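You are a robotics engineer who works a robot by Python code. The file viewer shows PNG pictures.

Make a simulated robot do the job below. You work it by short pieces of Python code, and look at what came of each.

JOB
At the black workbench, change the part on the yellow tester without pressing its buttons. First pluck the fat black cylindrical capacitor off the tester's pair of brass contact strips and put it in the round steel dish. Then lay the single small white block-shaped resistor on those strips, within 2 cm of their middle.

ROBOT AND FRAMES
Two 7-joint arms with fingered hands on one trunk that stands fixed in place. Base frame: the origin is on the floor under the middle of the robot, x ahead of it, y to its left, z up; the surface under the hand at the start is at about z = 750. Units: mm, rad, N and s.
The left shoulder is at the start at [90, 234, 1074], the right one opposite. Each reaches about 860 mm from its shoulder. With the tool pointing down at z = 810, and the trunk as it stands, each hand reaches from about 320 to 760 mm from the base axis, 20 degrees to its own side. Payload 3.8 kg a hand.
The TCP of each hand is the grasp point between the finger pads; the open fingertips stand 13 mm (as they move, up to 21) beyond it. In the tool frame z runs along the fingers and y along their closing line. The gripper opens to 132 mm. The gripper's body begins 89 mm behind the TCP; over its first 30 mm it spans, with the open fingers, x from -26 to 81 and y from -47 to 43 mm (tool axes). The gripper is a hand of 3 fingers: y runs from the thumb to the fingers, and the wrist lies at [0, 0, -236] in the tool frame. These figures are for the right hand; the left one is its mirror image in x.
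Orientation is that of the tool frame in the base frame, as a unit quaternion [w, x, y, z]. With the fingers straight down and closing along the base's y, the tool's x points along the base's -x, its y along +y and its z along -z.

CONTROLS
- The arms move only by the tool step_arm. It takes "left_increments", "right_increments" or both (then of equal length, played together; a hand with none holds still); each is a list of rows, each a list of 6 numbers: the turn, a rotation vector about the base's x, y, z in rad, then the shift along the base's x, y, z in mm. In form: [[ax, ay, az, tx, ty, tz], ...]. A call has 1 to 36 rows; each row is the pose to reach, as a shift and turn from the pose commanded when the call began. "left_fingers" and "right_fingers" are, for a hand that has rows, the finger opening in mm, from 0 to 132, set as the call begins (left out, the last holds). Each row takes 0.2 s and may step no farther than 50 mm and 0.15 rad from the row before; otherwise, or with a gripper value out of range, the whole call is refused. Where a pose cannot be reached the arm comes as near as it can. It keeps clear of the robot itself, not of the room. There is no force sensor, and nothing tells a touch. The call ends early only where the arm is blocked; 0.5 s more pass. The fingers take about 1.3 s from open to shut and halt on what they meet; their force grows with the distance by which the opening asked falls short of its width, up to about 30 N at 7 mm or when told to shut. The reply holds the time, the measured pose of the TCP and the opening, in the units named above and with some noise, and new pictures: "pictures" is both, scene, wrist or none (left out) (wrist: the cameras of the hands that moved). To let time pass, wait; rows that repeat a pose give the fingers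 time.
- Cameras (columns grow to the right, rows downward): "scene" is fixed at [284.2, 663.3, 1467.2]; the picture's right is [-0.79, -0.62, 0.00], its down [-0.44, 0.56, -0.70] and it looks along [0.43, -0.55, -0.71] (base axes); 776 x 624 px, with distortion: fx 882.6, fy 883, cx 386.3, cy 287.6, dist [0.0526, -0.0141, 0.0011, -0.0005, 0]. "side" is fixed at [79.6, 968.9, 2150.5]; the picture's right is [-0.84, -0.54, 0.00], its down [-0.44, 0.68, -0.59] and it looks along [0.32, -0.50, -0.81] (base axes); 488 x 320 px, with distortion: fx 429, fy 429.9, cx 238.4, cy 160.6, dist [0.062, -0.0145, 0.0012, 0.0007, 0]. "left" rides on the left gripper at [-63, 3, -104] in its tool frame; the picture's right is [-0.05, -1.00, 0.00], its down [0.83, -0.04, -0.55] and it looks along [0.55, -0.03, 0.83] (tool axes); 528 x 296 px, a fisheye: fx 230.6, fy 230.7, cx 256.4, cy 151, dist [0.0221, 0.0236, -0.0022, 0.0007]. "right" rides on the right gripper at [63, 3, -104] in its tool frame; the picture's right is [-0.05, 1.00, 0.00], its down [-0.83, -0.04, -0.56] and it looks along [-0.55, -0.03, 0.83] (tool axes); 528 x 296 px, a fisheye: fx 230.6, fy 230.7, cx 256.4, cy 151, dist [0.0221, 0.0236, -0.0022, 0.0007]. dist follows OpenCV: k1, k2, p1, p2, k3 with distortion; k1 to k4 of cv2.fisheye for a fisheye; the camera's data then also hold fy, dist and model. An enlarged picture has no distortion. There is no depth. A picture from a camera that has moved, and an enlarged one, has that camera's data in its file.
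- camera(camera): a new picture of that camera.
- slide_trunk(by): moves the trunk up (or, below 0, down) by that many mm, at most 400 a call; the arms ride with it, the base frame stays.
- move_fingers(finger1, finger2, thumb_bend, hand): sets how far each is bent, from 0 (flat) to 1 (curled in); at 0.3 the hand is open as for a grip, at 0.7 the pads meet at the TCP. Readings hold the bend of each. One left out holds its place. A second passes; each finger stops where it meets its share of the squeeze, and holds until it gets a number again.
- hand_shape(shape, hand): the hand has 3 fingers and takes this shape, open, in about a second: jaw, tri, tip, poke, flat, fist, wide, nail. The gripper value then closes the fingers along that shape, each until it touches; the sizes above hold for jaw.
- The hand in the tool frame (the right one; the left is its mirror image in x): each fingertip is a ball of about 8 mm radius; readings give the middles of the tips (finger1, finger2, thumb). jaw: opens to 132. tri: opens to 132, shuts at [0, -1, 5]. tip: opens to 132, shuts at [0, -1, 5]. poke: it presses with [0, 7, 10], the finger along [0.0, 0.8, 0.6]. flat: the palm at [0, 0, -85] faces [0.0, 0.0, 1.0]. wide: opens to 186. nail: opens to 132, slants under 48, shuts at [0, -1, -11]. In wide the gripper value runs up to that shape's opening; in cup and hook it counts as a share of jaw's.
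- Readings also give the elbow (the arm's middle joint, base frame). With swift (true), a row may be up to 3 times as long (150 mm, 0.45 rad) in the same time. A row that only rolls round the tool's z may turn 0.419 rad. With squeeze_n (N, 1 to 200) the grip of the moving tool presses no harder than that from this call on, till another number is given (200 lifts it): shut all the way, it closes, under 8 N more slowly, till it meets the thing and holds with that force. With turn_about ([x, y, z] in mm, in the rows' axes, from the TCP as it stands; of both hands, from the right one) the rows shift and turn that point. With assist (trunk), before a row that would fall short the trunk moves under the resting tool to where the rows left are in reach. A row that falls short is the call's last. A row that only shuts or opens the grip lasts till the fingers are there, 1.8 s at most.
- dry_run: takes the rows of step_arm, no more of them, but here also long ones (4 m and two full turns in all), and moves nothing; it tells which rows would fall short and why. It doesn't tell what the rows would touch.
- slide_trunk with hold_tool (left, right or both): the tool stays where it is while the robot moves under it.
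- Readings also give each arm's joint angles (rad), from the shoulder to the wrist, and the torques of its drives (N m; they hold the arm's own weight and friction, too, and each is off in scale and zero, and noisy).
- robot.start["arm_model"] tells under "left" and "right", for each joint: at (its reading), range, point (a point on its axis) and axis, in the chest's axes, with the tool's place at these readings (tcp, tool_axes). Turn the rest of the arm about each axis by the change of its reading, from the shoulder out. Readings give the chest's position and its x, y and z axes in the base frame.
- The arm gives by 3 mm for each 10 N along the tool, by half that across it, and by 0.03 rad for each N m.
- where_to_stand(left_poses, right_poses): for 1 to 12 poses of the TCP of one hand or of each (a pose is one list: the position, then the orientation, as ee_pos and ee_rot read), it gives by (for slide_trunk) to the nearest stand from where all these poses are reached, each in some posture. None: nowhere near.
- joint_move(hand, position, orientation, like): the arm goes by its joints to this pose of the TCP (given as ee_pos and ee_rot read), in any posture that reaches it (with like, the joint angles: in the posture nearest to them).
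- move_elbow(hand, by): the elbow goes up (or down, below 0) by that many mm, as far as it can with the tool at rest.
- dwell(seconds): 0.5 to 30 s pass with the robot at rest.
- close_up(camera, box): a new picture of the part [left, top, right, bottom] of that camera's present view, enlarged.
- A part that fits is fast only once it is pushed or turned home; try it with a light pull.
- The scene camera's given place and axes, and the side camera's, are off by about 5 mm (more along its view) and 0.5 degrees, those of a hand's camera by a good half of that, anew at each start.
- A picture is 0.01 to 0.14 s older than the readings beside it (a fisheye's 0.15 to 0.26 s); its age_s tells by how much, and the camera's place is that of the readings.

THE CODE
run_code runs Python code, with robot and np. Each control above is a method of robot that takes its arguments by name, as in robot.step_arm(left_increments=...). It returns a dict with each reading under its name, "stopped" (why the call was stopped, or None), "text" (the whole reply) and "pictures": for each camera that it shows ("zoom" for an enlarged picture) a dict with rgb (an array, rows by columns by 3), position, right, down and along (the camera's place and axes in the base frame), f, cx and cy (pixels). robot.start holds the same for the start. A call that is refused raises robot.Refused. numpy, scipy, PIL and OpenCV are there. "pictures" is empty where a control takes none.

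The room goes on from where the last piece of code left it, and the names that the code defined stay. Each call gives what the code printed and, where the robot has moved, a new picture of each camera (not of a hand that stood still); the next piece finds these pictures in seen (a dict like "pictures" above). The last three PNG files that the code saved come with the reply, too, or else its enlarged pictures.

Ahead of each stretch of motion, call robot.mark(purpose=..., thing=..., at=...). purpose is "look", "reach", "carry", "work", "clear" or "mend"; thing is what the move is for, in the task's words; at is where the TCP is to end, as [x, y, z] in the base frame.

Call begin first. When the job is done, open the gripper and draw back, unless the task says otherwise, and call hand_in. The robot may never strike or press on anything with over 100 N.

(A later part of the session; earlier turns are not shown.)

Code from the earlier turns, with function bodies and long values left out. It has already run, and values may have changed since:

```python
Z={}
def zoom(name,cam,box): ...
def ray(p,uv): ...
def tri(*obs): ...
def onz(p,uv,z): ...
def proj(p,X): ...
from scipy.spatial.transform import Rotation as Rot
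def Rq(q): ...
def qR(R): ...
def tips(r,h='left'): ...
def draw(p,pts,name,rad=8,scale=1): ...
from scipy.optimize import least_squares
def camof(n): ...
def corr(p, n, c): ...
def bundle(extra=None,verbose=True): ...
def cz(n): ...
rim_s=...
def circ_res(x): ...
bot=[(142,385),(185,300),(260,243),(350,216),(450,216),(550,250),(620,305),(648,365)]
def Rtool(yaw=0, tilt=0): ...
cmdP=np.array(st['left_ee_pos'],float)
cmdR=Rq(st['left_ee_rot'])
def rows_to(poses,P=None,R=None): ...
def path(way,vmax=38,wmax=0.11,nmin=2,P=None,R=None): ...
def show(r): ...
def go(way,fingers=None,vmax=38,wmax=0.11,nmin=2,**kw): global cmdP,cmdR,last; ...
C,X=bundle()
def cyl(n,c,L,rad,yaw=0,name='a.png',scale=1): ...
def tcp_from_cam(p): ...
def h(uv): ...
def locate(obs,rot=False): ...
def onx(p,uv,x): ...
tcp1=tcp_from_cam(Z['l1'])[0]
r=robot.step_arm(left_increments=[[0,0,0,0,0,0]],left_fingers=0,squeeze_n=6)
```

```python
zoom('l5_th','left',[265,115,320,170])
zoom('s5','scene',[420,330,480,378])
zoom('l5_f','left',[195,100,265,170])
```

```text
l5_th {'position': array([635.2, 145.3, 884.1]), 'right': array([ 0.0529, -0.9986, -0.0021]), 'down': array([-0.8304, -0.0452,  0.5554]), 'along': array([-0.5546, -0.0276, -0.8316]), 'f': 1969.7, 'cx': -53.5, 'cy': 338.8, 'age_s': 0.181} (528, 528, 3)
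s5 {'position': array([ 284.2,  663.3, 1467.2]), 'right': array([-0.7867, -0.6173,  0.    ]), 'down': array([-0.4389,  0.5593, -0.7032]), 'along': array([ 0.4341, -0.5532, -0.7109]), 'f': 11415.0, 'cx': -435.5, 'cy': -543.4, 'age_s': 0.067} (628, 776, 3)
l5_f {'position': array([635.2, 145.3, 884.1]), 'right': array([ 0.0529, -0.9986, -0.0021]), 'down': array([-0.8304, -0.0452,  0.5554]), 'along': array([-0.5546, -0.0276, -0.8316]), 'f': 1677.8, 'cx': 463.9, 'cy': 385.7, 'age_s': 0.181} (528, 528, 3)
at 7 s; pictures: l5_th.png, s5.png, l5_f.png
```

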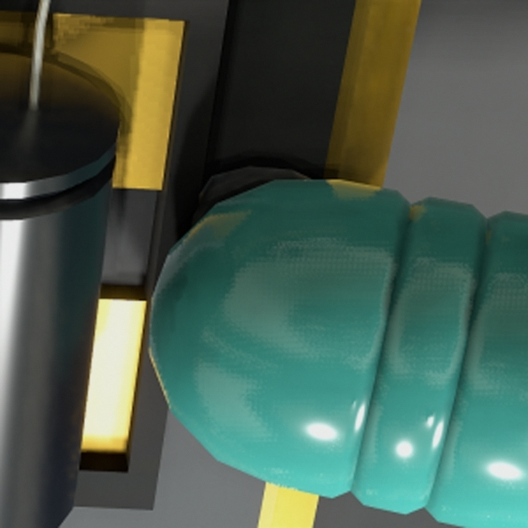

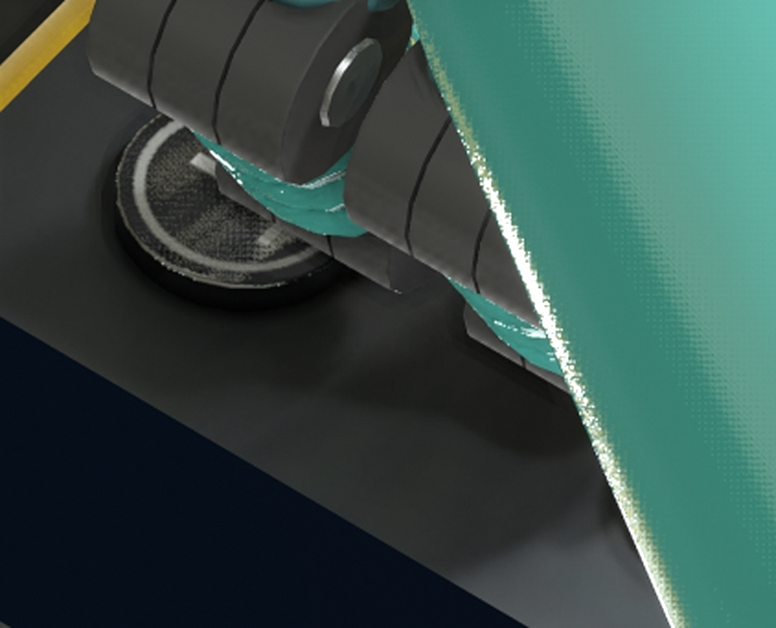

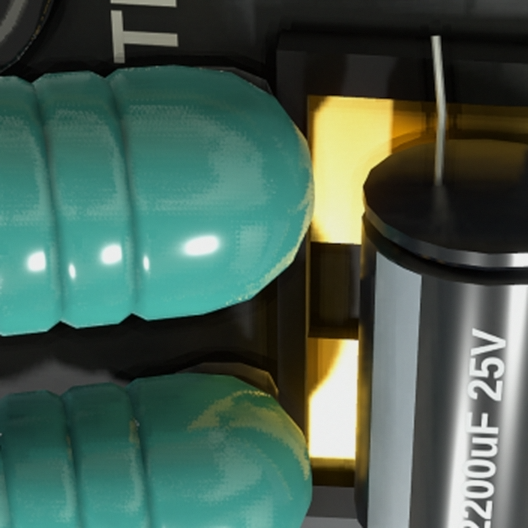

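```python
robot.mark(purpose='mend',thing='fat black cylindrical capacitor',at=[571.5,142,785])
r=robot.step_arm(left_increments=[[0,0,0,0,0,0],[0,0,0,0,0,3.4]],left_fingers=24);cmdP=cmdP+[0,0,3.4];show(r)
r=robot.step_arm(left_increments=[[0,0,0,0,0,0]],left_fingers=0,squeeze_n=6);last=r;show(r)
print(tips(r))
zoom('l6_ft','left',[175,75,345,215]);print(tcp_from_cam(Z['l6_ft'])[0])
cyl('l6_ft',[571.5,141.7,789.7],25,8,name='a.png',scale=2)
```

```text
stopped None
t 8.2
left_ee_pos [570.8, 143.4, 785.0]
left_ee_rot [0.0, 0.0, 1.0, 0.0]
left_gripper_width 23.1
left_bend [0.68, 0.68, 0.52]
left_fingertips [[-11.8, 20.1, -10.3], [11.8, 19.8, -10.0], [-0.1, -22.2, -11.4]]
left_joint angles [1.81, 0.929, -1.29, 1.51, -1.616, 1.482, -0.586]
left_joint torques [24.7, 4.75, 7.11, 0.68, -0.03, 0.0, 0.07]
left_elbow [381.3, 374.4, 1045.4]
chest position [44.0, -0.2, 1064.2]
stopped None
t 9.6
left_ee_pos [570.8, 143.4, 785.0]
left_ee_rot [0.0, 0.0, 1.0, 0.001]
left_gripper_width 10.1
left_bend [0.73, 0.73, 0.56]
left_fingertips [[-11.9, 12.4, -11.2], [12.2, 12.0, -10.7], [-0.3, -14.9, -12.4]]
left_joint angles [1.81, 0.929, -1.29, 1.51, -1.616, 1.482, -0.586]
left_joint torques [23.88, 4.21, 7.07, 0.45, -0.07, -0.02, 0.04]
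left_elbow [381.3, 374.4, 1045.4]
chest position [44.0, -0.3, 1064.2]
[[582.7        155.77757522 796.22477758]
 [558.6        155.37857602 795.72397858]
 [571.1        128.47522982 797.37017523]]
l6_ft {'position': array([633.6, 145.7, 889.3]), 'right': array([ 0.0515, -0.9987, -0.0015]), 'down': array([-0.8313, -0.0437,  0.5542]), 'along': array([-0.5536, -0.0272, -0.8323]), 'f': 662.3, 'cx': 251.6, 'cy': 283.6, 'age_s': 0.17} (528, 528, 3)
[570.30536318 142.7919517  785.63856934]
at 10 s; pictures: scene, left, side, l6_ft.png, a.png
```

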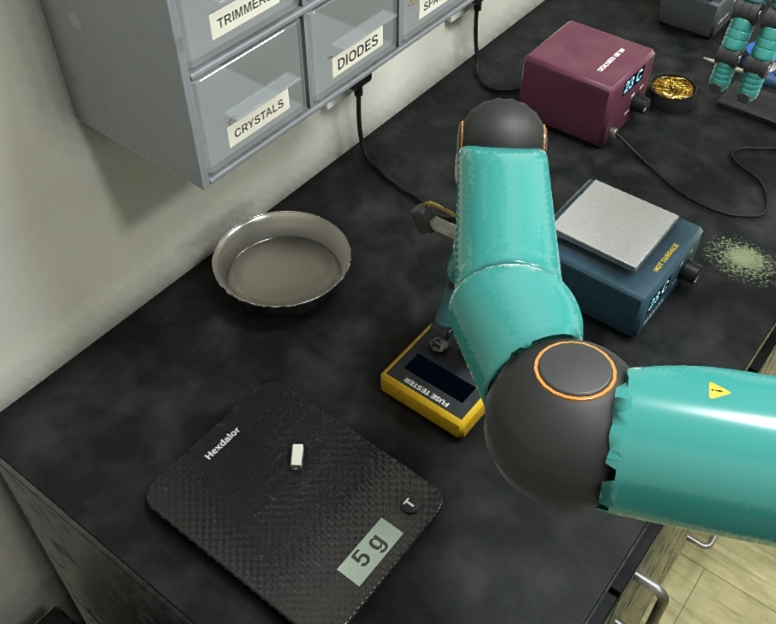

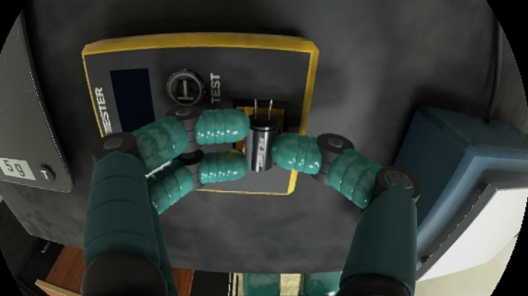

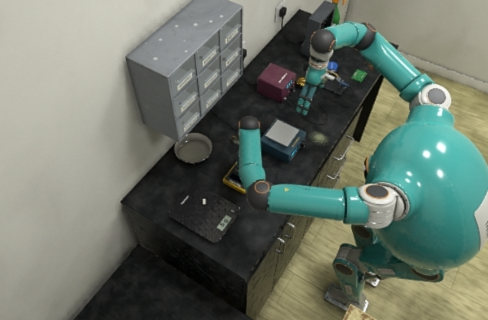

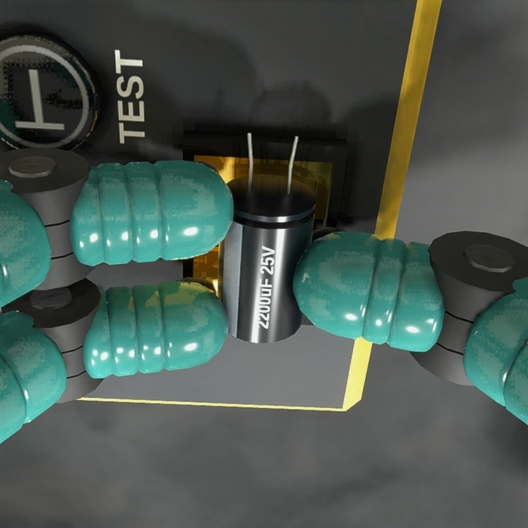

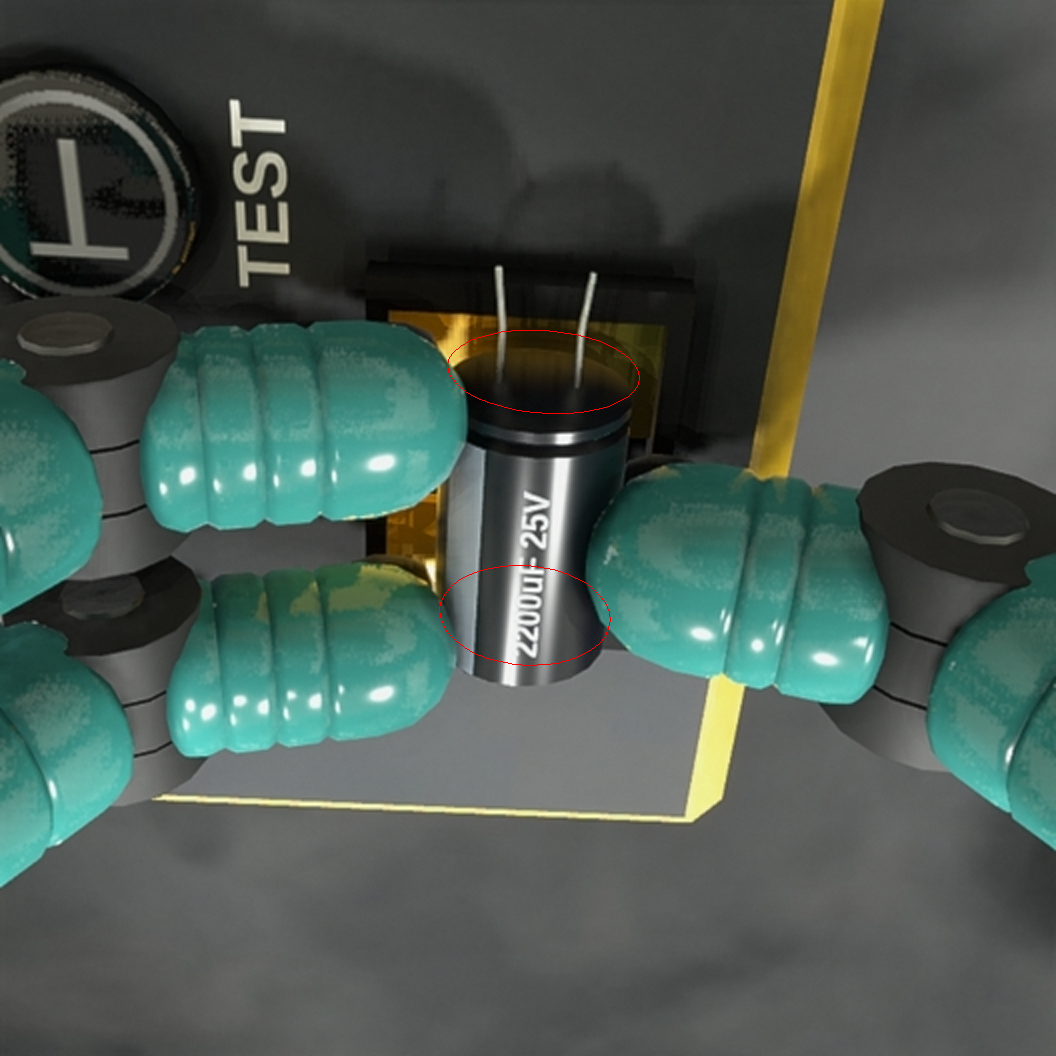

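```python
robot.mark(purpose='carry',thing='fat black cylindrical capacitor',at=[790,191,766])
r=go([([571.5,142,815],Rtool())],vmax=8)
print(tips(r))
zoom('l7_ft','left',[175,75,345,215]);print(tcp_from_cam(Z['l7_ft'])[0])
zoom('s7','scene',[390,150,490,230])
```

```text
6 rows
stopped None
t 11.1
left_ee_pos [571.2, 142.4, 815.8]
left_ee_rot [0.001, 0.0, 1.0, 0.0]
left_gripper_width 9.4
left_bend [0.73, 0.73, 0.56]
left_fingertips [[-11.9, 12.4, -11.2], [12.2, 12.0, -10.7], [-0.3, -14.9, -12.4]]
left_joint angles [1.854, 0.944, -1.267, 1.517, -1.581, 1.532, -0.585]
left_joint torques [24.69, 4.5, 7.18, 0.05, -0.01, 0.01, -0.01]
left_elbow [381.3, 375.8, 1063.4]
chest position [44.0, -0.3, 1064.2]
[[583.07757622 154.8        827.02377758]
 [558.97862442 154.4        826.47557862]
 [571.47519942 127.5        828.2005752 ]]
l7_ft {'position': array([634.1, 145. , 920.3]), 'right': array([ 0.0525, -0.9986,  0.001 ]), 'down': array([-0.8309, -0.0431,  0.5548]), 'along': array([-0.554 , -0.03  , -0.8319]), 'f': 662.3, 'cx': 251.6, 'cy': 283.6, 'age_s': 0.163} (528, 528, 3)
[570.74921983 141.75736489 816.6828008 ]
s7 {'position': array([ 284.2,  663.3, 1467.2]), 'right': array([-0.7867, -0.6173,  0.    ]), 'down': array([-0.4389,  0.5593, -0.7032]), 'along': array([ 0.4341, -0.5532, -0.7109]), 'f': 6850.9, 'cx': -28.6, 'cy': 1071.0, 'age_s': 0.116} (628, 776, 3)
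at 11 s; pictures: scene, left, side, l7_ft.png, s7.png
```

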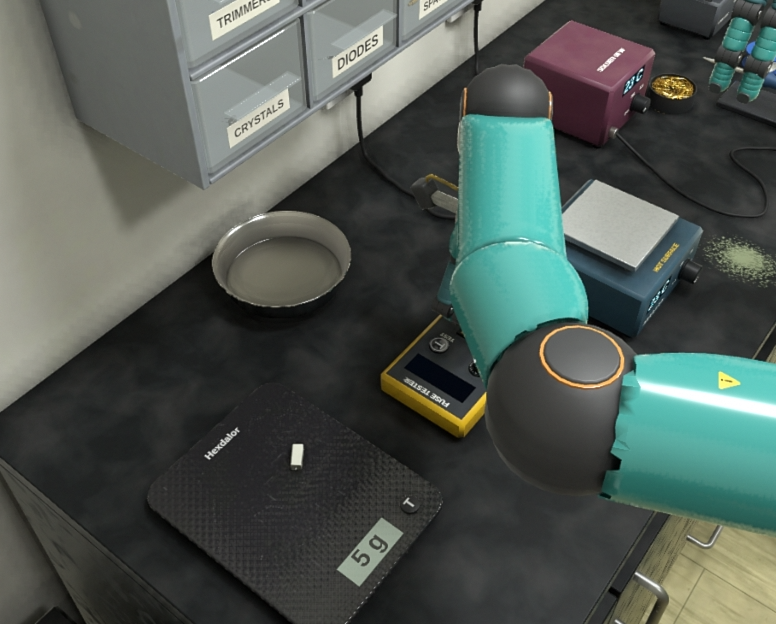

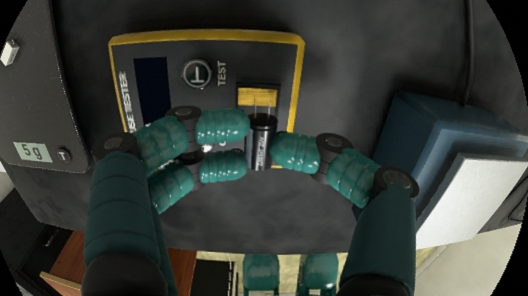

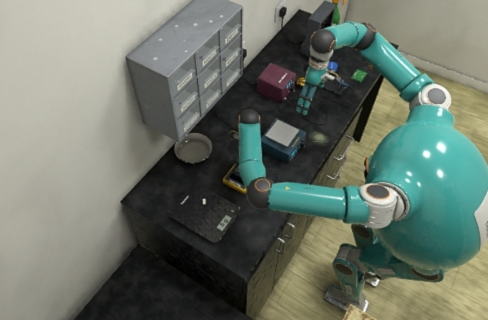

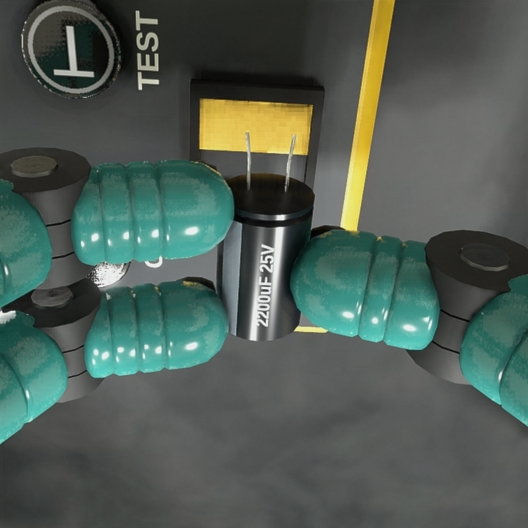

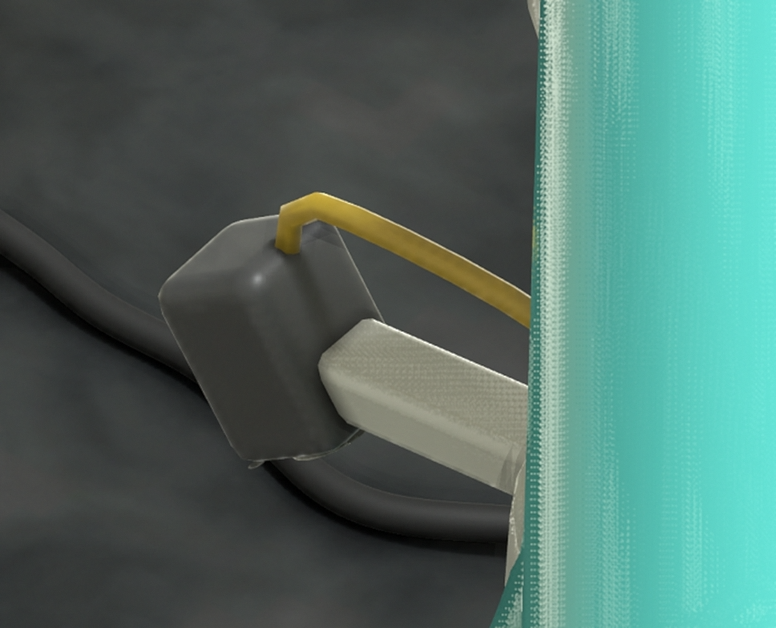

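```python
s=least_squares(circ_res,[800,180,785,67]);print('rim',s.x.round(1));dish=s.x
for z in (752,755,758,761):
    Q=np.array([onz(cz('s_dish'),uv,z) for uv in bot])
    s2=least_squares(lambda x:np.hypot(*(Q[:,:2]-x[:2]).T)-x[2],[800,180,50]);print(z,s2.x.round(1))
outer=[(200,528),(270,560),(350,573),(450,566),(540,535)]
for z in (748,752,756):
    Q=np.array([onz(cz('s_dish'),uv,z) for uv in outer]);print('outer foot',z,np.hypot(*(Q[:,:2]-dish[:2]).T).round(1))
# table height from the tester's vertical corner edge
top=onz(cz('s_tester'),(406,541),777);print(top,[ (z,proj(cz('s_tester'),[top[0],top[1],z]).round()) for z in (756,753,750)])
print('wall',[onz(cz('s0'),uv,752) for uv in [(0,412),(200,262),(450,70)]],onz(cz('s0'),(78,119),1001.6))
print('cab edge',[onz(cz('s0'),uv,1001.6) for uv in [(204,189),(310,115),(460,13)]])
# hand model (left): points with radii in the tool frame
HP=[([-78,3,-125],12),([-65,3,-132],6),([0,0,-236],48),([0,0,-185],42),([0,0,-140],48),([0,0,-105],48),
    ([12,50,-60],13),([-12,50,-60],13),([12,36,-20],12),([-12,36,-20],12),([0,-38,-20],13),([0,-50,-60],14),([12,13,-10],10),([-12,13,-10],10),([0,-15,-11],11),([12,0,-4],8),([-12,0,-4],8)]
def clear(P,R):
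    out={}
    cab=1e9;rim=1e9;floor=1e9
    for q,rad in HP:
        w=R.apply(q)+P
        d=np.linalg.norm([max(0,742-w[0]),max(0,w[1]-319),max(0,1001-w[2])]);cab=min(cab,d-rad)
        rr=np.hypot(*(w[:2]-dish[:2]));rim=min(rim,np.hypot(rr-dish[3],max(0,w[2]-dish[2]))-rad)
        floor=min(floor,w[2]-rad)
    return round(cab),round(rim),round(floor)
way=[([660,165,818],Rtool(0,20)),([735,185,815],Rtool(0,31)),([775,191,797],Rtool(0,32)),([792,191,772],Rtool(0,32))]
rows=path(way,vmax=28,wmax=.09)
for rw in rows:
    P=cmdP+rw[3:];R=Rot.from_rotvec(rw[:3])*cmdR;print(P.round(),clear(P,R))
print(robot.dry_run(left_increments=rows)['text'])
```

```text
rim [798.7 191.  794.9  75. ]
752 [808.4 182.6  64.5]
755 [806.2 184.7  64.2]
758 [804.1 186.7  63.9]
761 [801.8 188.7  63.6]
outer foot 748 [57.3 52.3 49.1 48.9 52.1]
outer foot 752 [58.9 55.  52.5 52.5 55. ]
outer foot 756 [60.5 57.8 56.  56.1 57.9]
[522.8 240.2 777. ] [(756, array([401., 591.])), (753, array([400., 597.])), (750, array([399., 604.]))]
wall [array([900.2, 490.3, 752. ]), array([899.4, 224.6, 752. ]), array([ 902.3, -281.1,  752. ])] [ 900.   318.9 1001.6]
cab edge [array([ 742.9,  318.4, 1001.6]), array([ 742.8,  187.9, 1001.6]), array([ 738.6,  -42.4, 1001.6])]
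[578. 144. 816.] (95, 129, 811)
[598. 149. 817.] (84, 112, 811)
[620. 154. 818.] (73, 92, 811)
[643. 161. 818.] (61, 72, 810)
[667. 167. 818.] (49, 50, 809)
[694. 175. 817.] (38, 30, 808)
[721. 182. 816.] (29, 16, 805)
[747. 187. 812.] (29, 10, 801)
[772. 191. 799.] (39, 10, 788)
[788. 191. 781.] (34, 15, 770)
[792. 191. 772.] (32, 9, 761)
every row is in reach
left fingertips at the last pose, as now bent (base frame): [[797.0, 203.0, 787.0], [776.0, 203.0, 774.0], [786.0, 176.0, 782.0]]
at 11 s; pictures: scene, side
```

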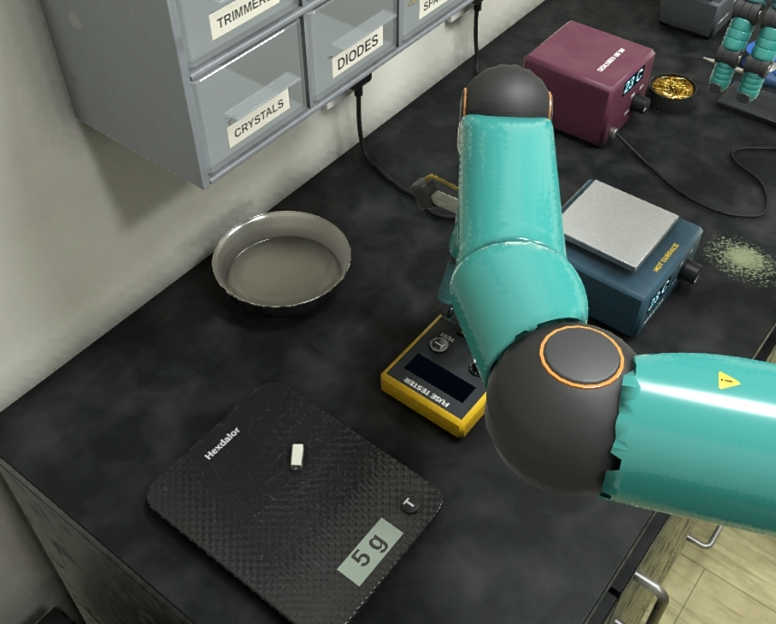

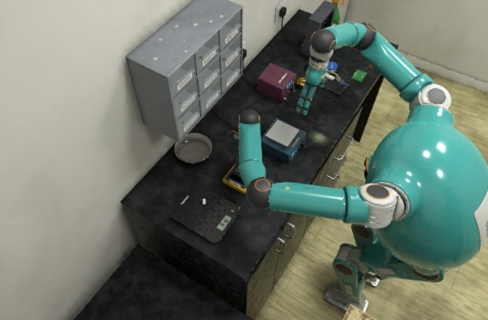

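```python
way=[([660,165,824],Rtool(0,21)),([735,185,823],Rtool(0,32)),([779,191,809],Rtool(0,33)),([796,191,787],Rtool(0,32))]
rows=path(way,vmax=26,wmax=.085)
for rw in rows:
    P=cmdP+rw[3:];R=Rot.from_rotvec(rw[:3])*cmdR;print(P.round(),clear(P,R))
dr=robot.dry_run(left_increments=rows)['text'];print(dr)
if dr.startswith('every row'):
    r=go(way,vmax=26,wmax=.085)
    Z['l8']=robot.camera(camera='left')['pictures']['left'];print(tcp_from_cam(Z['l8'])[0])
    zoom('l8_dish','left',[110,0,410,296])
    zoom('s8','scene',[195,150,400,330])
```

```text
[577. 143. 816.] (95, 130, 812)
[594. 148. 819.] (86, 116, 814)
[614. 153. 821.] (75, 99, 815)
[634. 158. 823.] (64, 82, 816)
[656. 164. 824.] (53, 63, 816)
[678. 170. 824.] (42, 46, 815)
[703. 177. 824.] (31, 32, 813)
[728. 184. 823.] (21, 19, 812)
[753. 188. 820.] (22, 20, 809)
[776. 191. 811.] (31, 20, 799)
[792. 191. 795.] (28, 19, 784)
[796. 191. 787.] (24, 20, 776)
every row is in reach
left fingertips at the last pose, as now bent (base frame): [[801.0, 203.0, 802.0], [780.0, 203.0, 789.0], [790.0, 176.0, 797.0]]
12 rows
stopped None
t 13.9
left_ee_pos [795.3, 190.6, 787.0]
left_ee_rot [0.277, 0.001, 0.961, 0.0]
left_gripper_width 9.4
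left_bend [0.73, 0.73, 0.56]
left_fingertips [[-11.9, 12.4, -11.2], [12.2, 12.0, -10.7], [-0.3, -14.9, -12.4]]
left_joint angles [1.801, 0.728, -1.269, 0.869, -1.963, 0.976, -0.92]
left_joint torques [27.59, 5.35, 5.4, 0.9, -0.43, -0.33, 0.09]
left_elbow [401.5, 316.6, 1025.1]
chest position [44.0, -0.2, 1064.2]
[794.15034679 189.87105201 786.86770191]
l8_dish {'position': array([792.7, 193.4, 908.3]), 'right': array([ 0.0403, -0.9987,  0.0311]), 'down': array([-0.9989, -0.0394,  0.028 ]), 'along': array([-0.0268, -0.0322, -0.9992]), 'f': 300.7, 'cx': 255.4, 'cy': 270.8, 'age_s': 0.183} (528, 528, 3)
s8 {'position': array([ 284.2,  663.3, 1467.2]), 'right': array([-0.7867, -0.6173,  0.    ]), 'down': array([-0.4389,  0.5593, -0.7032]), 'along': array([ 0.4341, -0.5532, -0.7109]), 'f': 3084.7, 'cx': 697.3, 'cy': 480.3, 'age_s': 0.103} (628, 776, 3)
at 14 s; pictures: scene, left, side, l8_dish.png, s8.png
```

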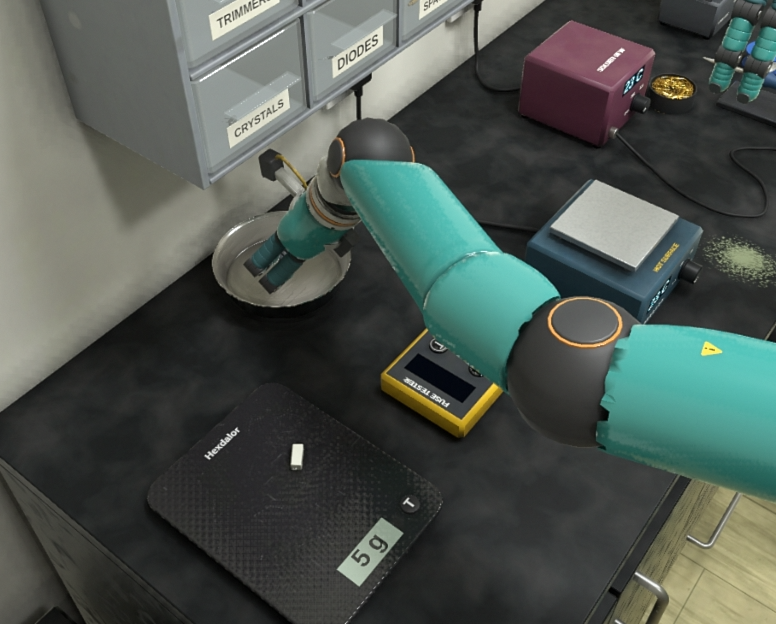

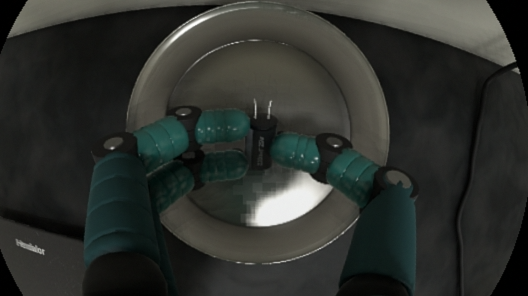

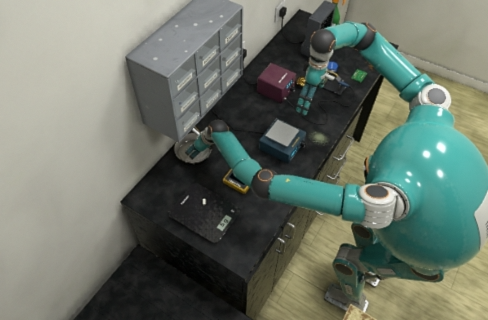

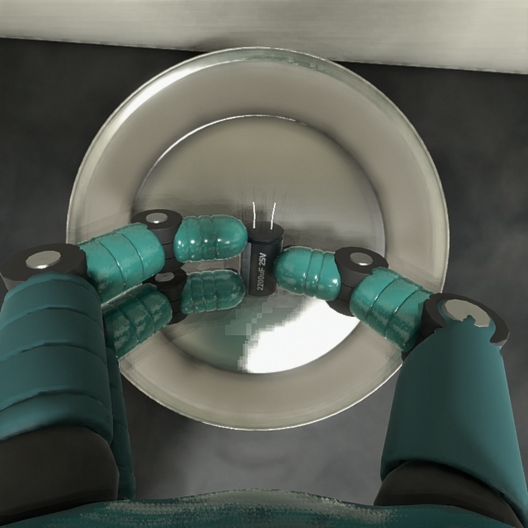

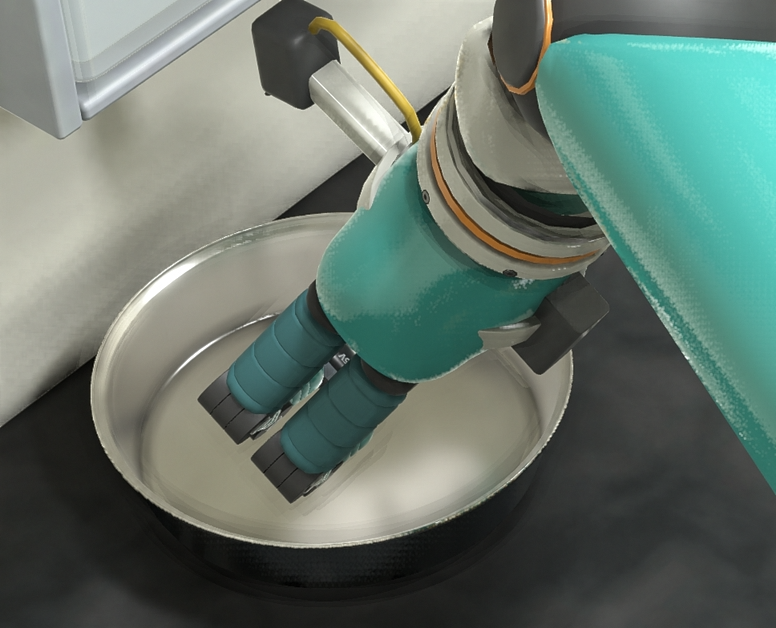

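```python
def ony(p,uv,y):
    o,d=ray(p,uv);return (o+d*(y-o[1])/d[1]).round(1)
def fitc(L,x0):
    def f(x):
        r=[]
        for n,pts in L:
            for uv in pts:
                o,d=ray(cz(n),uv);Q=o+d*(x[2]-o[2])/d[2];r.append(np.hypot(*(Q[:2]-x[:2]))-x[3])
        return r
    s=least_squares(f,x0);return s.x.round(1),np.round(s.fun,1)
print('rim',fitc([('s_dish',rim_s),('l8_dish',[(67,235),(258,47),(449,240),(260,430),(122,104),(393,104),(385,383),(135,385)])],[800,190,790,75]))
print('floor ring',fitc([('s_dish',bot),('l8_dish',[(258,115),(165,154),(133,205),(348,152),(385,230),(270,373),(330,352),(200,360)])],[800,190,760,64]))
print('box corner',ony(cz('s8'),(543,374),200),ony(cz('s8'),(608,310),180))
tc=tcp_from_cam(Z['l8'])
for nm,uv,xt in (('f1 mid knuckle',(42,259),-12-11.5),('thumb mid',(466,313),-13)):
    o,d=ray(cz('l8_dish'),uv);o=tc[1].inv().apply(o-tc[0]);d=tc[1].inv().apply(d);print(nm,(o+d*(xt-o[0])/d[0]).round(1))
```

```text
rim (array([799.5, 189.3, 792.8,  74.6]), array([ 0.7,  2.2,  2.6,  1.7,  1.2,  0.7, -1.1, -0.1,  0.3,  0.1,  0.6,
       -0.2, -0. ,  0.1,  0.7,  0.2, -1.1, -2.9, -1.3,  0.4, -2.4, -2.7,
        0.3,  0.1]))
floor ring (array([798.7, 190. , 765.4,  61.9]), array([ 1.6,  1.4,  2. ,  1. , -0.6, -2.1, -0.4,  1.4, -1.5, -1.8, -1. ,
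       -0.6, -0.3,  0.3,  0.8, -0.2]))
box corner [702.3 200.  857.9] [694.5 180.  872.3]
f1 mid knuckle [-23.5  50.2 -48.1]
thumb mid [-13.  -51.3 -47.7]
at 14 s; pictures: none, as the robot has not moved
```

```python
robot.mark(purpose='carry',thing='fat black cylindrical capacitor',at=[809,188,772.5])
r=go([([809,188,772.5],Rtool(0,32))],vmax=10)
robot.mark(purpose='clear',thing='fat black cylindrical capacitor',at=[809,188,772.5])
r=robot.step_arm(left_increments=[[0,0,0,0,0,0]],left_fingers=22);last=r;show(r)
zoom('l9_dish','left',[160,50,360,250])
zoom('s9','scene',[195,150,400,330])
```

```text
4 rows
stopped None
t 15.0
left_ee_pos [807.9, 187.2, 772.5]
left_ee_rot [0.277, 0.0, 0.961, 0.0]
left_gripper_width 9.4
left_bend [0.73, 0.73, 0.56]
left_fingertips [[-11.9, 12.4, -11.2], [12.2, 12.0, -10.7], [-0.3, -14.9, -12.4]]
left_joint angles [1.803, 0.644, -1.26, 0.712, -1.939, 0.937, -1.004]
left_joint torques [28.15, 4.83, 4.49, 0.82, -0.25, -0.33, 0.05]
left_elbow [405.8, 290.6, 1018.3]
chest position [43.8, -0.4, 1064.2]
stopped None
t 16.2
left_ee_pos [808.4, 187.7, 772.8]
left_ee_rot [0.277, -0.001, 0.961, 0.001]
left_gripper_width 20.0
left_bend [0.69, 0.69, 0.52]
left_fingertips [[-11.5, 18.7, -10.5], [12.1, 18.6, -11.0], [0.3, -20.2, -12.1]]
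left_joint angles [1.801, 0.646, -1.262, 0.712, -1.941, 0.935, -1.002]
left_joint torques [28.71, 4.84, 4.72, 0.7, -0.29, -0.3, 0.04]
left_elbow [405.4, 291.8, 1018.6]
chest position [44.1, -0.3, 1064.1]
l9_dish {'position': array([805.3, 190.3, 893.9]), 'right': array([ 0.0447, -0.9986,  0.0292]), 'down': array([-0.9987, -0.0439,  0.0257]), 'along': array([-0.0243, -0.0303, -0.9992]), 'f': 536.1, 'cx': 253.2, 'cy': 266.9, 'age_s': 0.172} (528, 528, 3)
s9 {'position': array([ 284.2,  663.3, 1467.2]), 'right': array([-0.7867, -0.6173,  0.    ]), 'down': array([-0.4389,  0.5593, -0.7032]), 'along': array([ 0.4341, -0.5532, -0.7109]), 'f': 3084.7, 'cx': 697.3, 'cy': 480.3, 'age_s': 0.058} (628, 776, 3)
at 16 s; pictures: scene, left, side, l9_dish.png, s9.png
```

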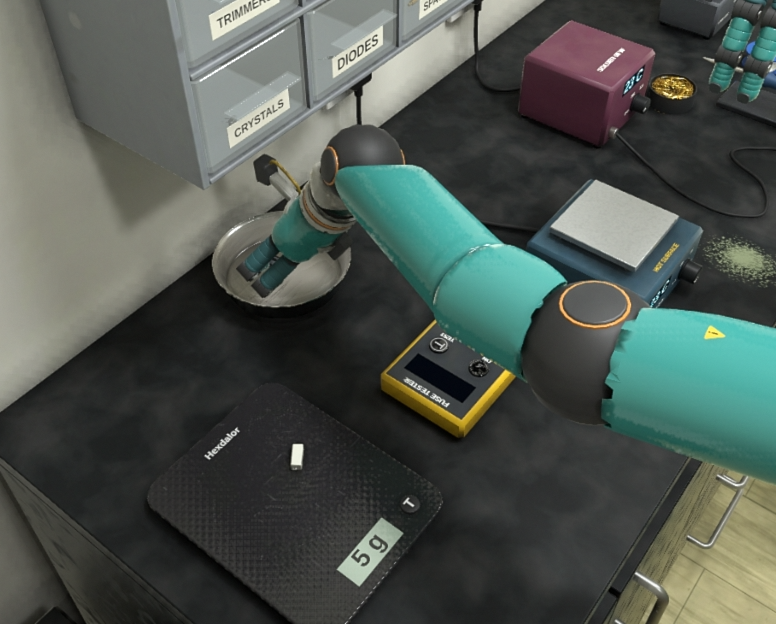

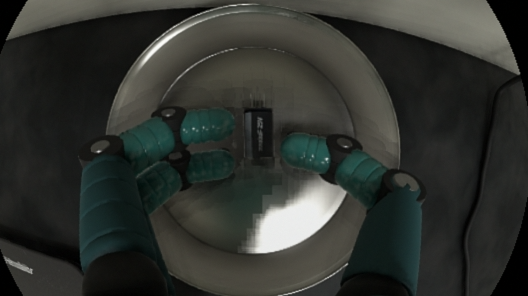

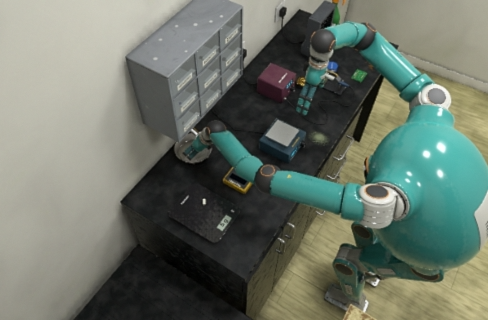

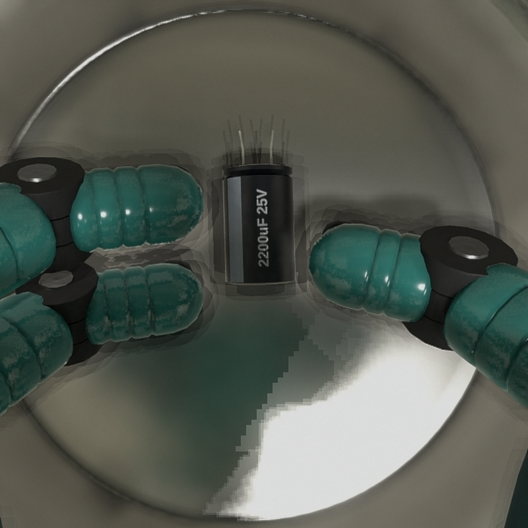

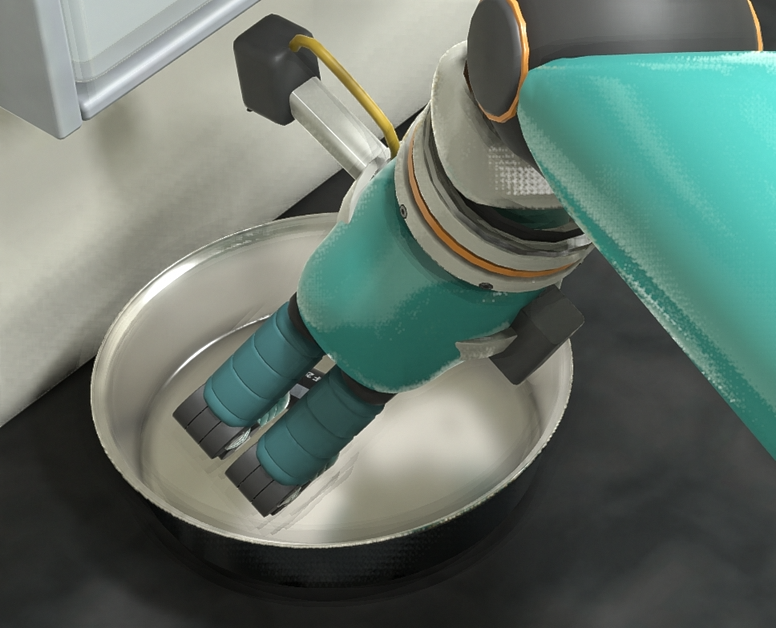

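```python
rc=np.mean([X[k] for k in('res1','res2','res3','res4')],axis=0)
ax=(X['res1']+X['res2']-X['res3']-X['res4'])/2;yaw=np.degrees(np.arctan2(ax[1],ax[0]));print(rc,ax,np.linalg.norm(ax),yaw)
HP+=[([23,50,-48],11),([13,-51,-48],12),([72,0,-115],16)]
w1=[([791,188,804],Rtool(0,33)),([748,196,823],Rtool(0,33))]
w2=[([685,262,826],Rtool(-22,19)),([634,347,816],Rtool(-49,2)),([rc[0],rc[1],790],Rtool(yaw))]
rows=path(w1+w2,vmax=32,wmax=.11)
cl=[]
for rw in rows:
    P=cmdP+rw[3:];R=Rot.from_rotvec(rw[:3])*cmdR;cl.append(clear(P,R));print(P.round(),cl[-1])
dr=robot.dry_run(left_increments=rows)['text'];print(dr)
```

```text
[625.59145559 361.13015011 775.58988416] [ 13.46581003 -17.59774332   0.04394711] 22.158757657988684 -52.576748780734135
[805. 188. 783.] (18, 11, 772)
[790. 188. 805.] (25, 25, 794)
[761. 192. 820.] (22, 24, 809)
[739. 200. 824.] (18, 18, 813)
[722. 213. 825.] (21, 24, 814)
[708. 229. 826.] (24, 34, 816)
[695. 247. 826.] (27, 43, 817)
[684. 264. 826.] (32, 56, 818)
[673. 280. 826.] (38, 70, 819)
[663. 296. 825.] (44, 85, 819)
[654. 312. 823.] (51, 100, 818)
[645. 328. 821.] (59, 115, 816)
[636. 344. 817.] (69, 130, 813)
[628. 357. 801.] (74, 139, 797)
[626. 361. 790.] (76, 138, 786)
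every row is in reach
left fingertips at the last pose, as now bent (base frame): [[648.0, 363.0, 799.0], [634.0, 382.0, 800.0], [610.0, 348.0, 801.0]]
at 16 s; pictures: scene, side
```

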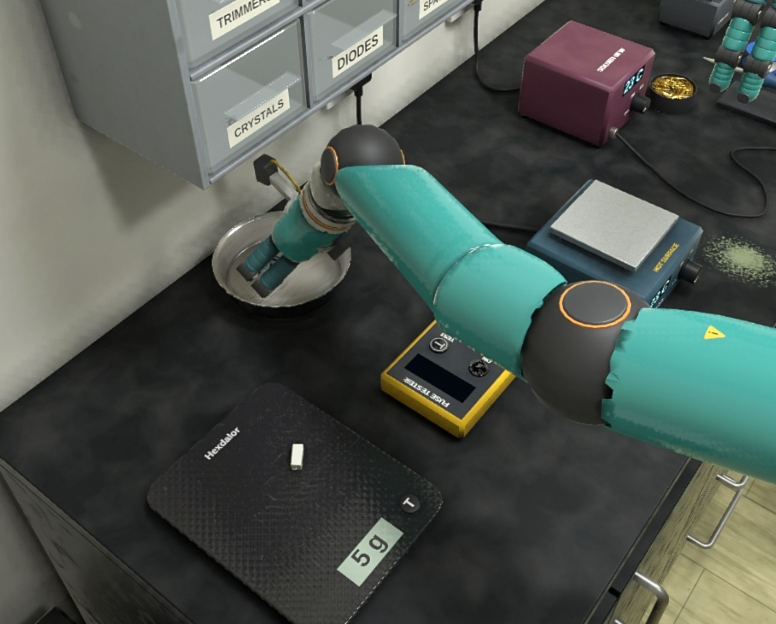

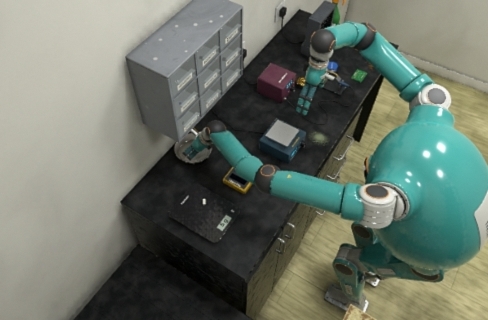

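```python
robot.mark(purpose='reach',thing='small white block-shaped resistor',at=[float(rc[0]),float(rc[1]),768.5])
r=go(w1+w2,vmax=32,wmax=.11)
print(tips(r))
zoom('l10','left',[175,75,345,215]);print(tcp_from_cam(Z['l10'])[0])
zoom('s10','scene',[230,390,380,510])
draw(cz('l10'),[X[k] for k in('res1','res2','res3','res4')],'a.png',rad=0.3,scale=2)
```

```text
15 rows
stopped None
t 19.7
left_ee_pos [625.6, 360.0, 788.6]
left_ee_rot [0.0, 0.441, 0.898, 0.0]
left_gripper_width 20.0
left_bend [0.69, 0.69, 0.52]
left_fingertips [[-11.5, 18.7, -10.5], [12.1, 18.6, -11.0], [0.3, -20.2, -12.1]]
left_joint angles [1.752, 1.18, -1.311, 1.164, -1.504, 1.431, -2.105]
left_joint torques [23.56, 5.41, 6.29, -0.48, 0.04, 0.03, -0.02]
left_elbow [342.3, 440.9, 1062.1]
chest position [44.1, -0.3, 1063.9]
[[647.42886915 362.33248185 799.1       ]
 [632.92112211 380.94686542 799.6       ]
 [609.43160493 347.88748578 800.7       ]]
l10 {'position': array([665. , 312.9, 893. ]), 'right': array([-0.7586, -0.6515, -0.002 ]), 'down': array([-0.5427,  0.6301,  0.5554]), 'along': array([-0.3606,  0.4225, -0.8316]), 'f': 662.3, 'cx': 251.6, 'cy': 283.6, 'age_s': 0.172} (528, 528, 3)
[623.92933588 361.34237106 789.42926458]
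s10 {'position': array([ 284.2,  663.3, 1467.2]), 'right': array([-0.7867, -0.6173,  0.    ]), 'down': array([-0.4389,  0.5593, -0.7032]), 'along': array([ 0.4341, -0.5532, -0.7109]), 'f': 4576.4, 'cx': 808.1, 'cy': -524.4, 'age_s': 0.092} (628, 776, 3)
at 20 s; pictures: scene, left, side, l10.png, s10.png, a.png
```

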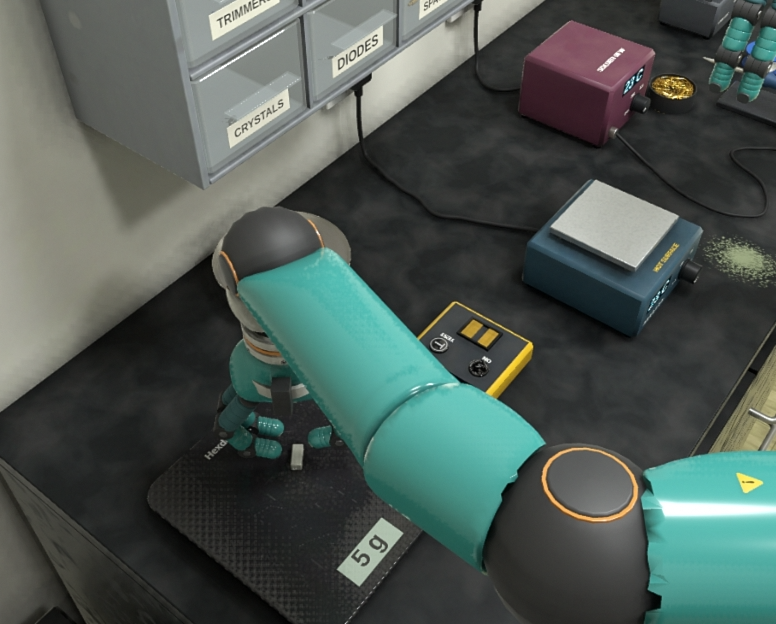

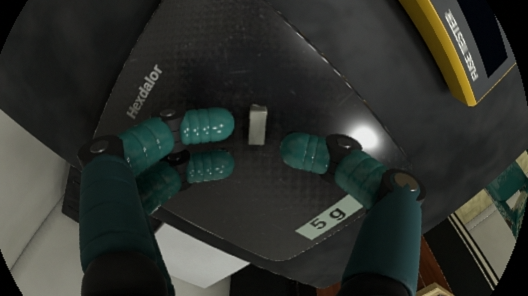

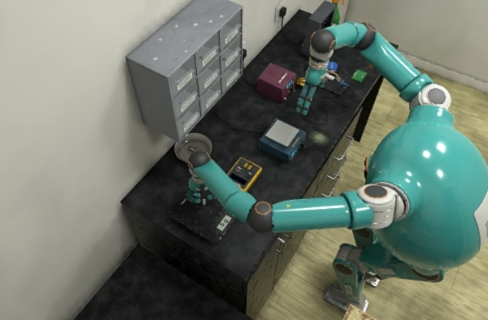

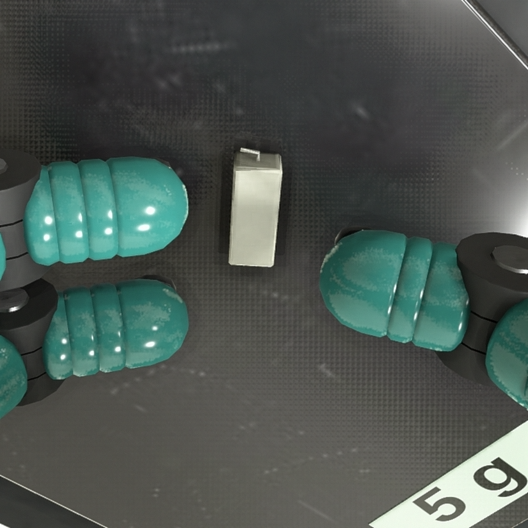

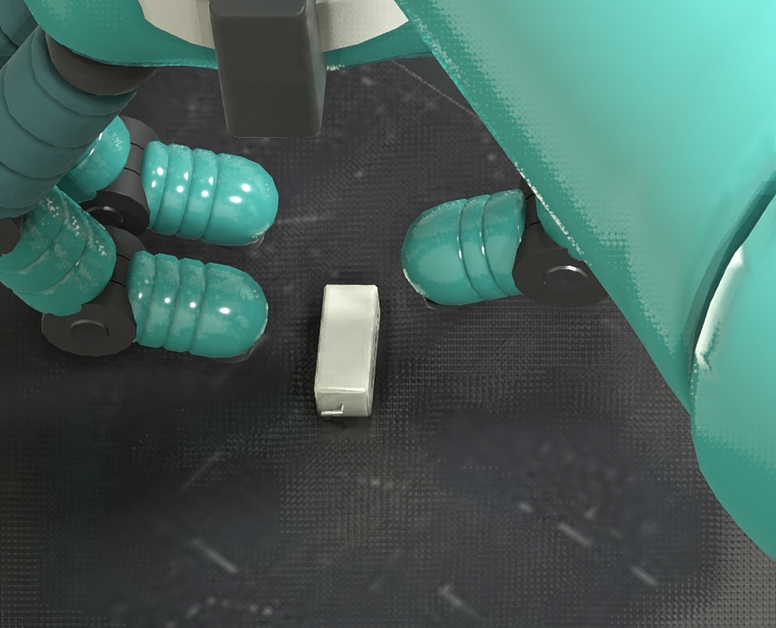

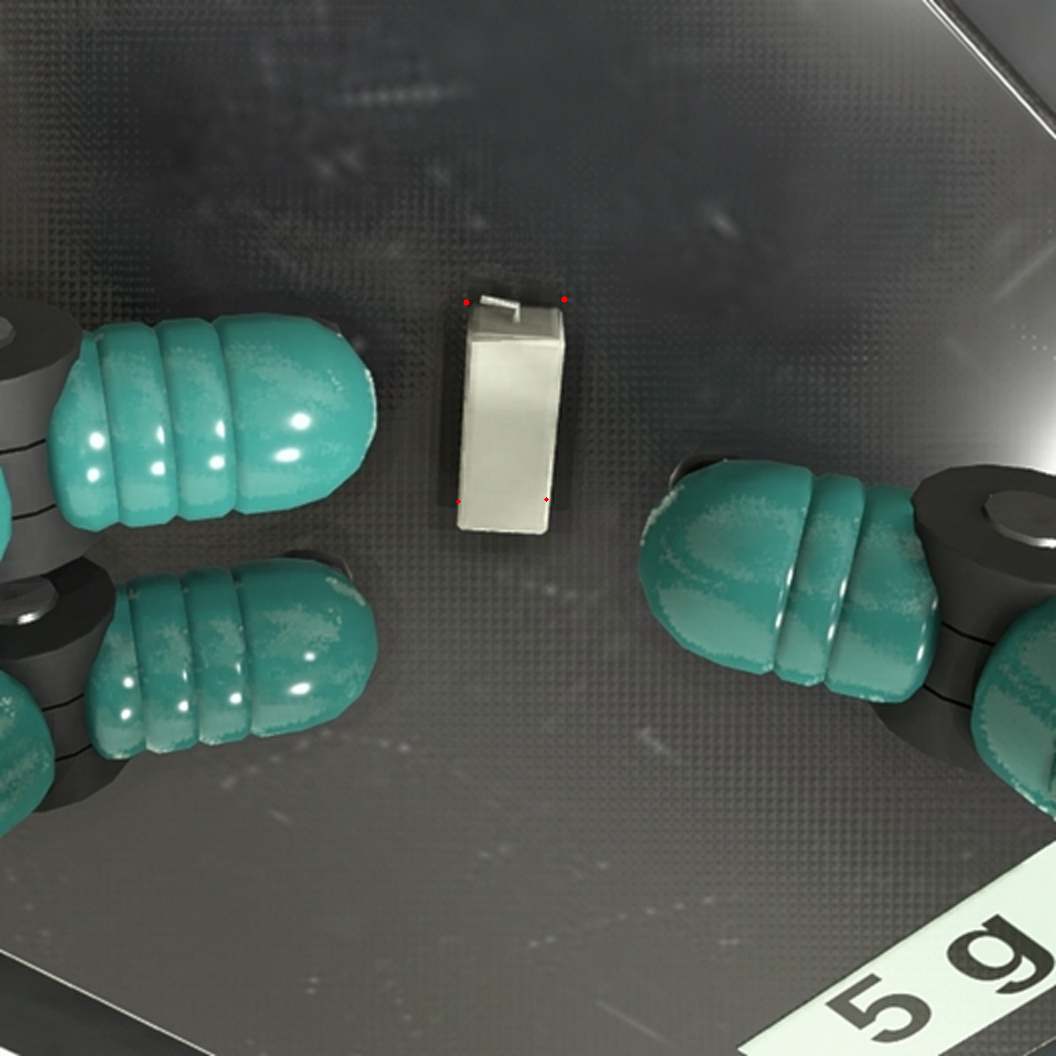

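```python
S_,L_=cz('s10'),cz('l10')
top=[tri((S_,a),(L_,h(b))) for a,b in [((326,285),(469,338)),((378,286),(564,342)),((369,392),(547,533)),((315,390),(458,528))]]
for t in top:print(t)
tp=np.array([t[0] for t in top]);print('top centre',tp.mean(0))
tt=[tri((S_,a),(L_,h(b))) for a,b in [((233,199),(278,413)),((222,311),(290,645)),((454,253),(744,564))]]
for t in tt:print(t)
Pc,Rc=tcp_from_cam(Z['l10'])
print('tips by cam pose',(Rc.apply(last['left_fingertips'])+Pc).round(1))
print('tips by reading',tips(last).round(1))
print('rel in tool',Rc.inv().apply(tp.mean(0)-Pc).round(1),Rc.inv().apply(np.array([t[0] for t in tt])-Pc).round(1))
a=tp[0]+tp[1]-tp[2]-tp[3];print('yaw',np.degrees(np.arctan2(a[1],a[0])),np.linalg.norm(a)/2,np.linalg.norm(tp[0]-tp[1]))
# height of the block from its near end face
e=(tp[2]+tp[3])/2
print([(dz,proj(S_,e-[0,0,dz]).round()) for dz in (0,7,8,9,10)])
e=(tp[0]+tp[1])/2
print([(dz,(proj(L_,e-[0,0,dz])*2+.5).round()) for dz in (0,7,8,9,10)])
# scale surface marks
print('scratch',tri((S_,(272,174)),(L_,h((0,0)))) if 0 else '')
zoom('s10_tester','scene',[430,295,530,375])
```

```text
(array([634.1, 356.8, 779.3]), [0.1, 0.1])
(array([626.9, 351.3, 779. ]), [0.2, 0.2])
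(array([613.8, 368.4, 778.5]), [0.2, 0.2])
(array([621.3, 373.9, 778.8]), [0.1, 0.1])
top centre [624.025 362.6   778.9  ]
(array([647.4, 363.5, 801.7]), [0.1, 0.1])
(array([633.2, 381.6, 801.5]), [0.0, 0.0])
(array([609.5, 348.9, 802.1]), [0.3, 0.3])
tips by cam pose [[645.7 363.7 800. ]
 [631.2 382.3 800.5]
 [607.8 349.2 801.5]]
tips by reading [[647.4 362.3 799.1]
 [632.9 380.9 799.6]
 [609.4 347.9 800.7]]
rel in tool [ 0.9  0.8 10.5] [[-12.6  19.9 -12.2]
 [ 10.4  19.7 -12. ]
 [ -1.  -19.  -12.7]]
yaw -52.86299109809904 21.456059750103233 9.065318527222342
[(0, array([341., 391.])), (7, array([344., 413.])), (8, array([345., 416.])), (9, array([345., 419.])), (10, array([346., 422.]))]
[(0, array([518., 340.])), (7, array([518., 311.])), (8, array([518., 307.])), (9, array([518., 303.])), (10, array([518., 299.]))]
scratch 
s10_tester {'position': array([ 284.2,  663.3, 1467.2]), 'right': array([-0.7867, -0.6173,  0.    ]), 'down': array([-0.4389,  0.5593, -0.7032]), 'along': array([ 0.4341, -0.5532, -0.7109]), 'f': 6856.8, 'cx': -339.1, 'cy': -53.3, 'age_s': 0.092} (628, 776, 3)
at 20 s; pictures: s10_tester.png
```

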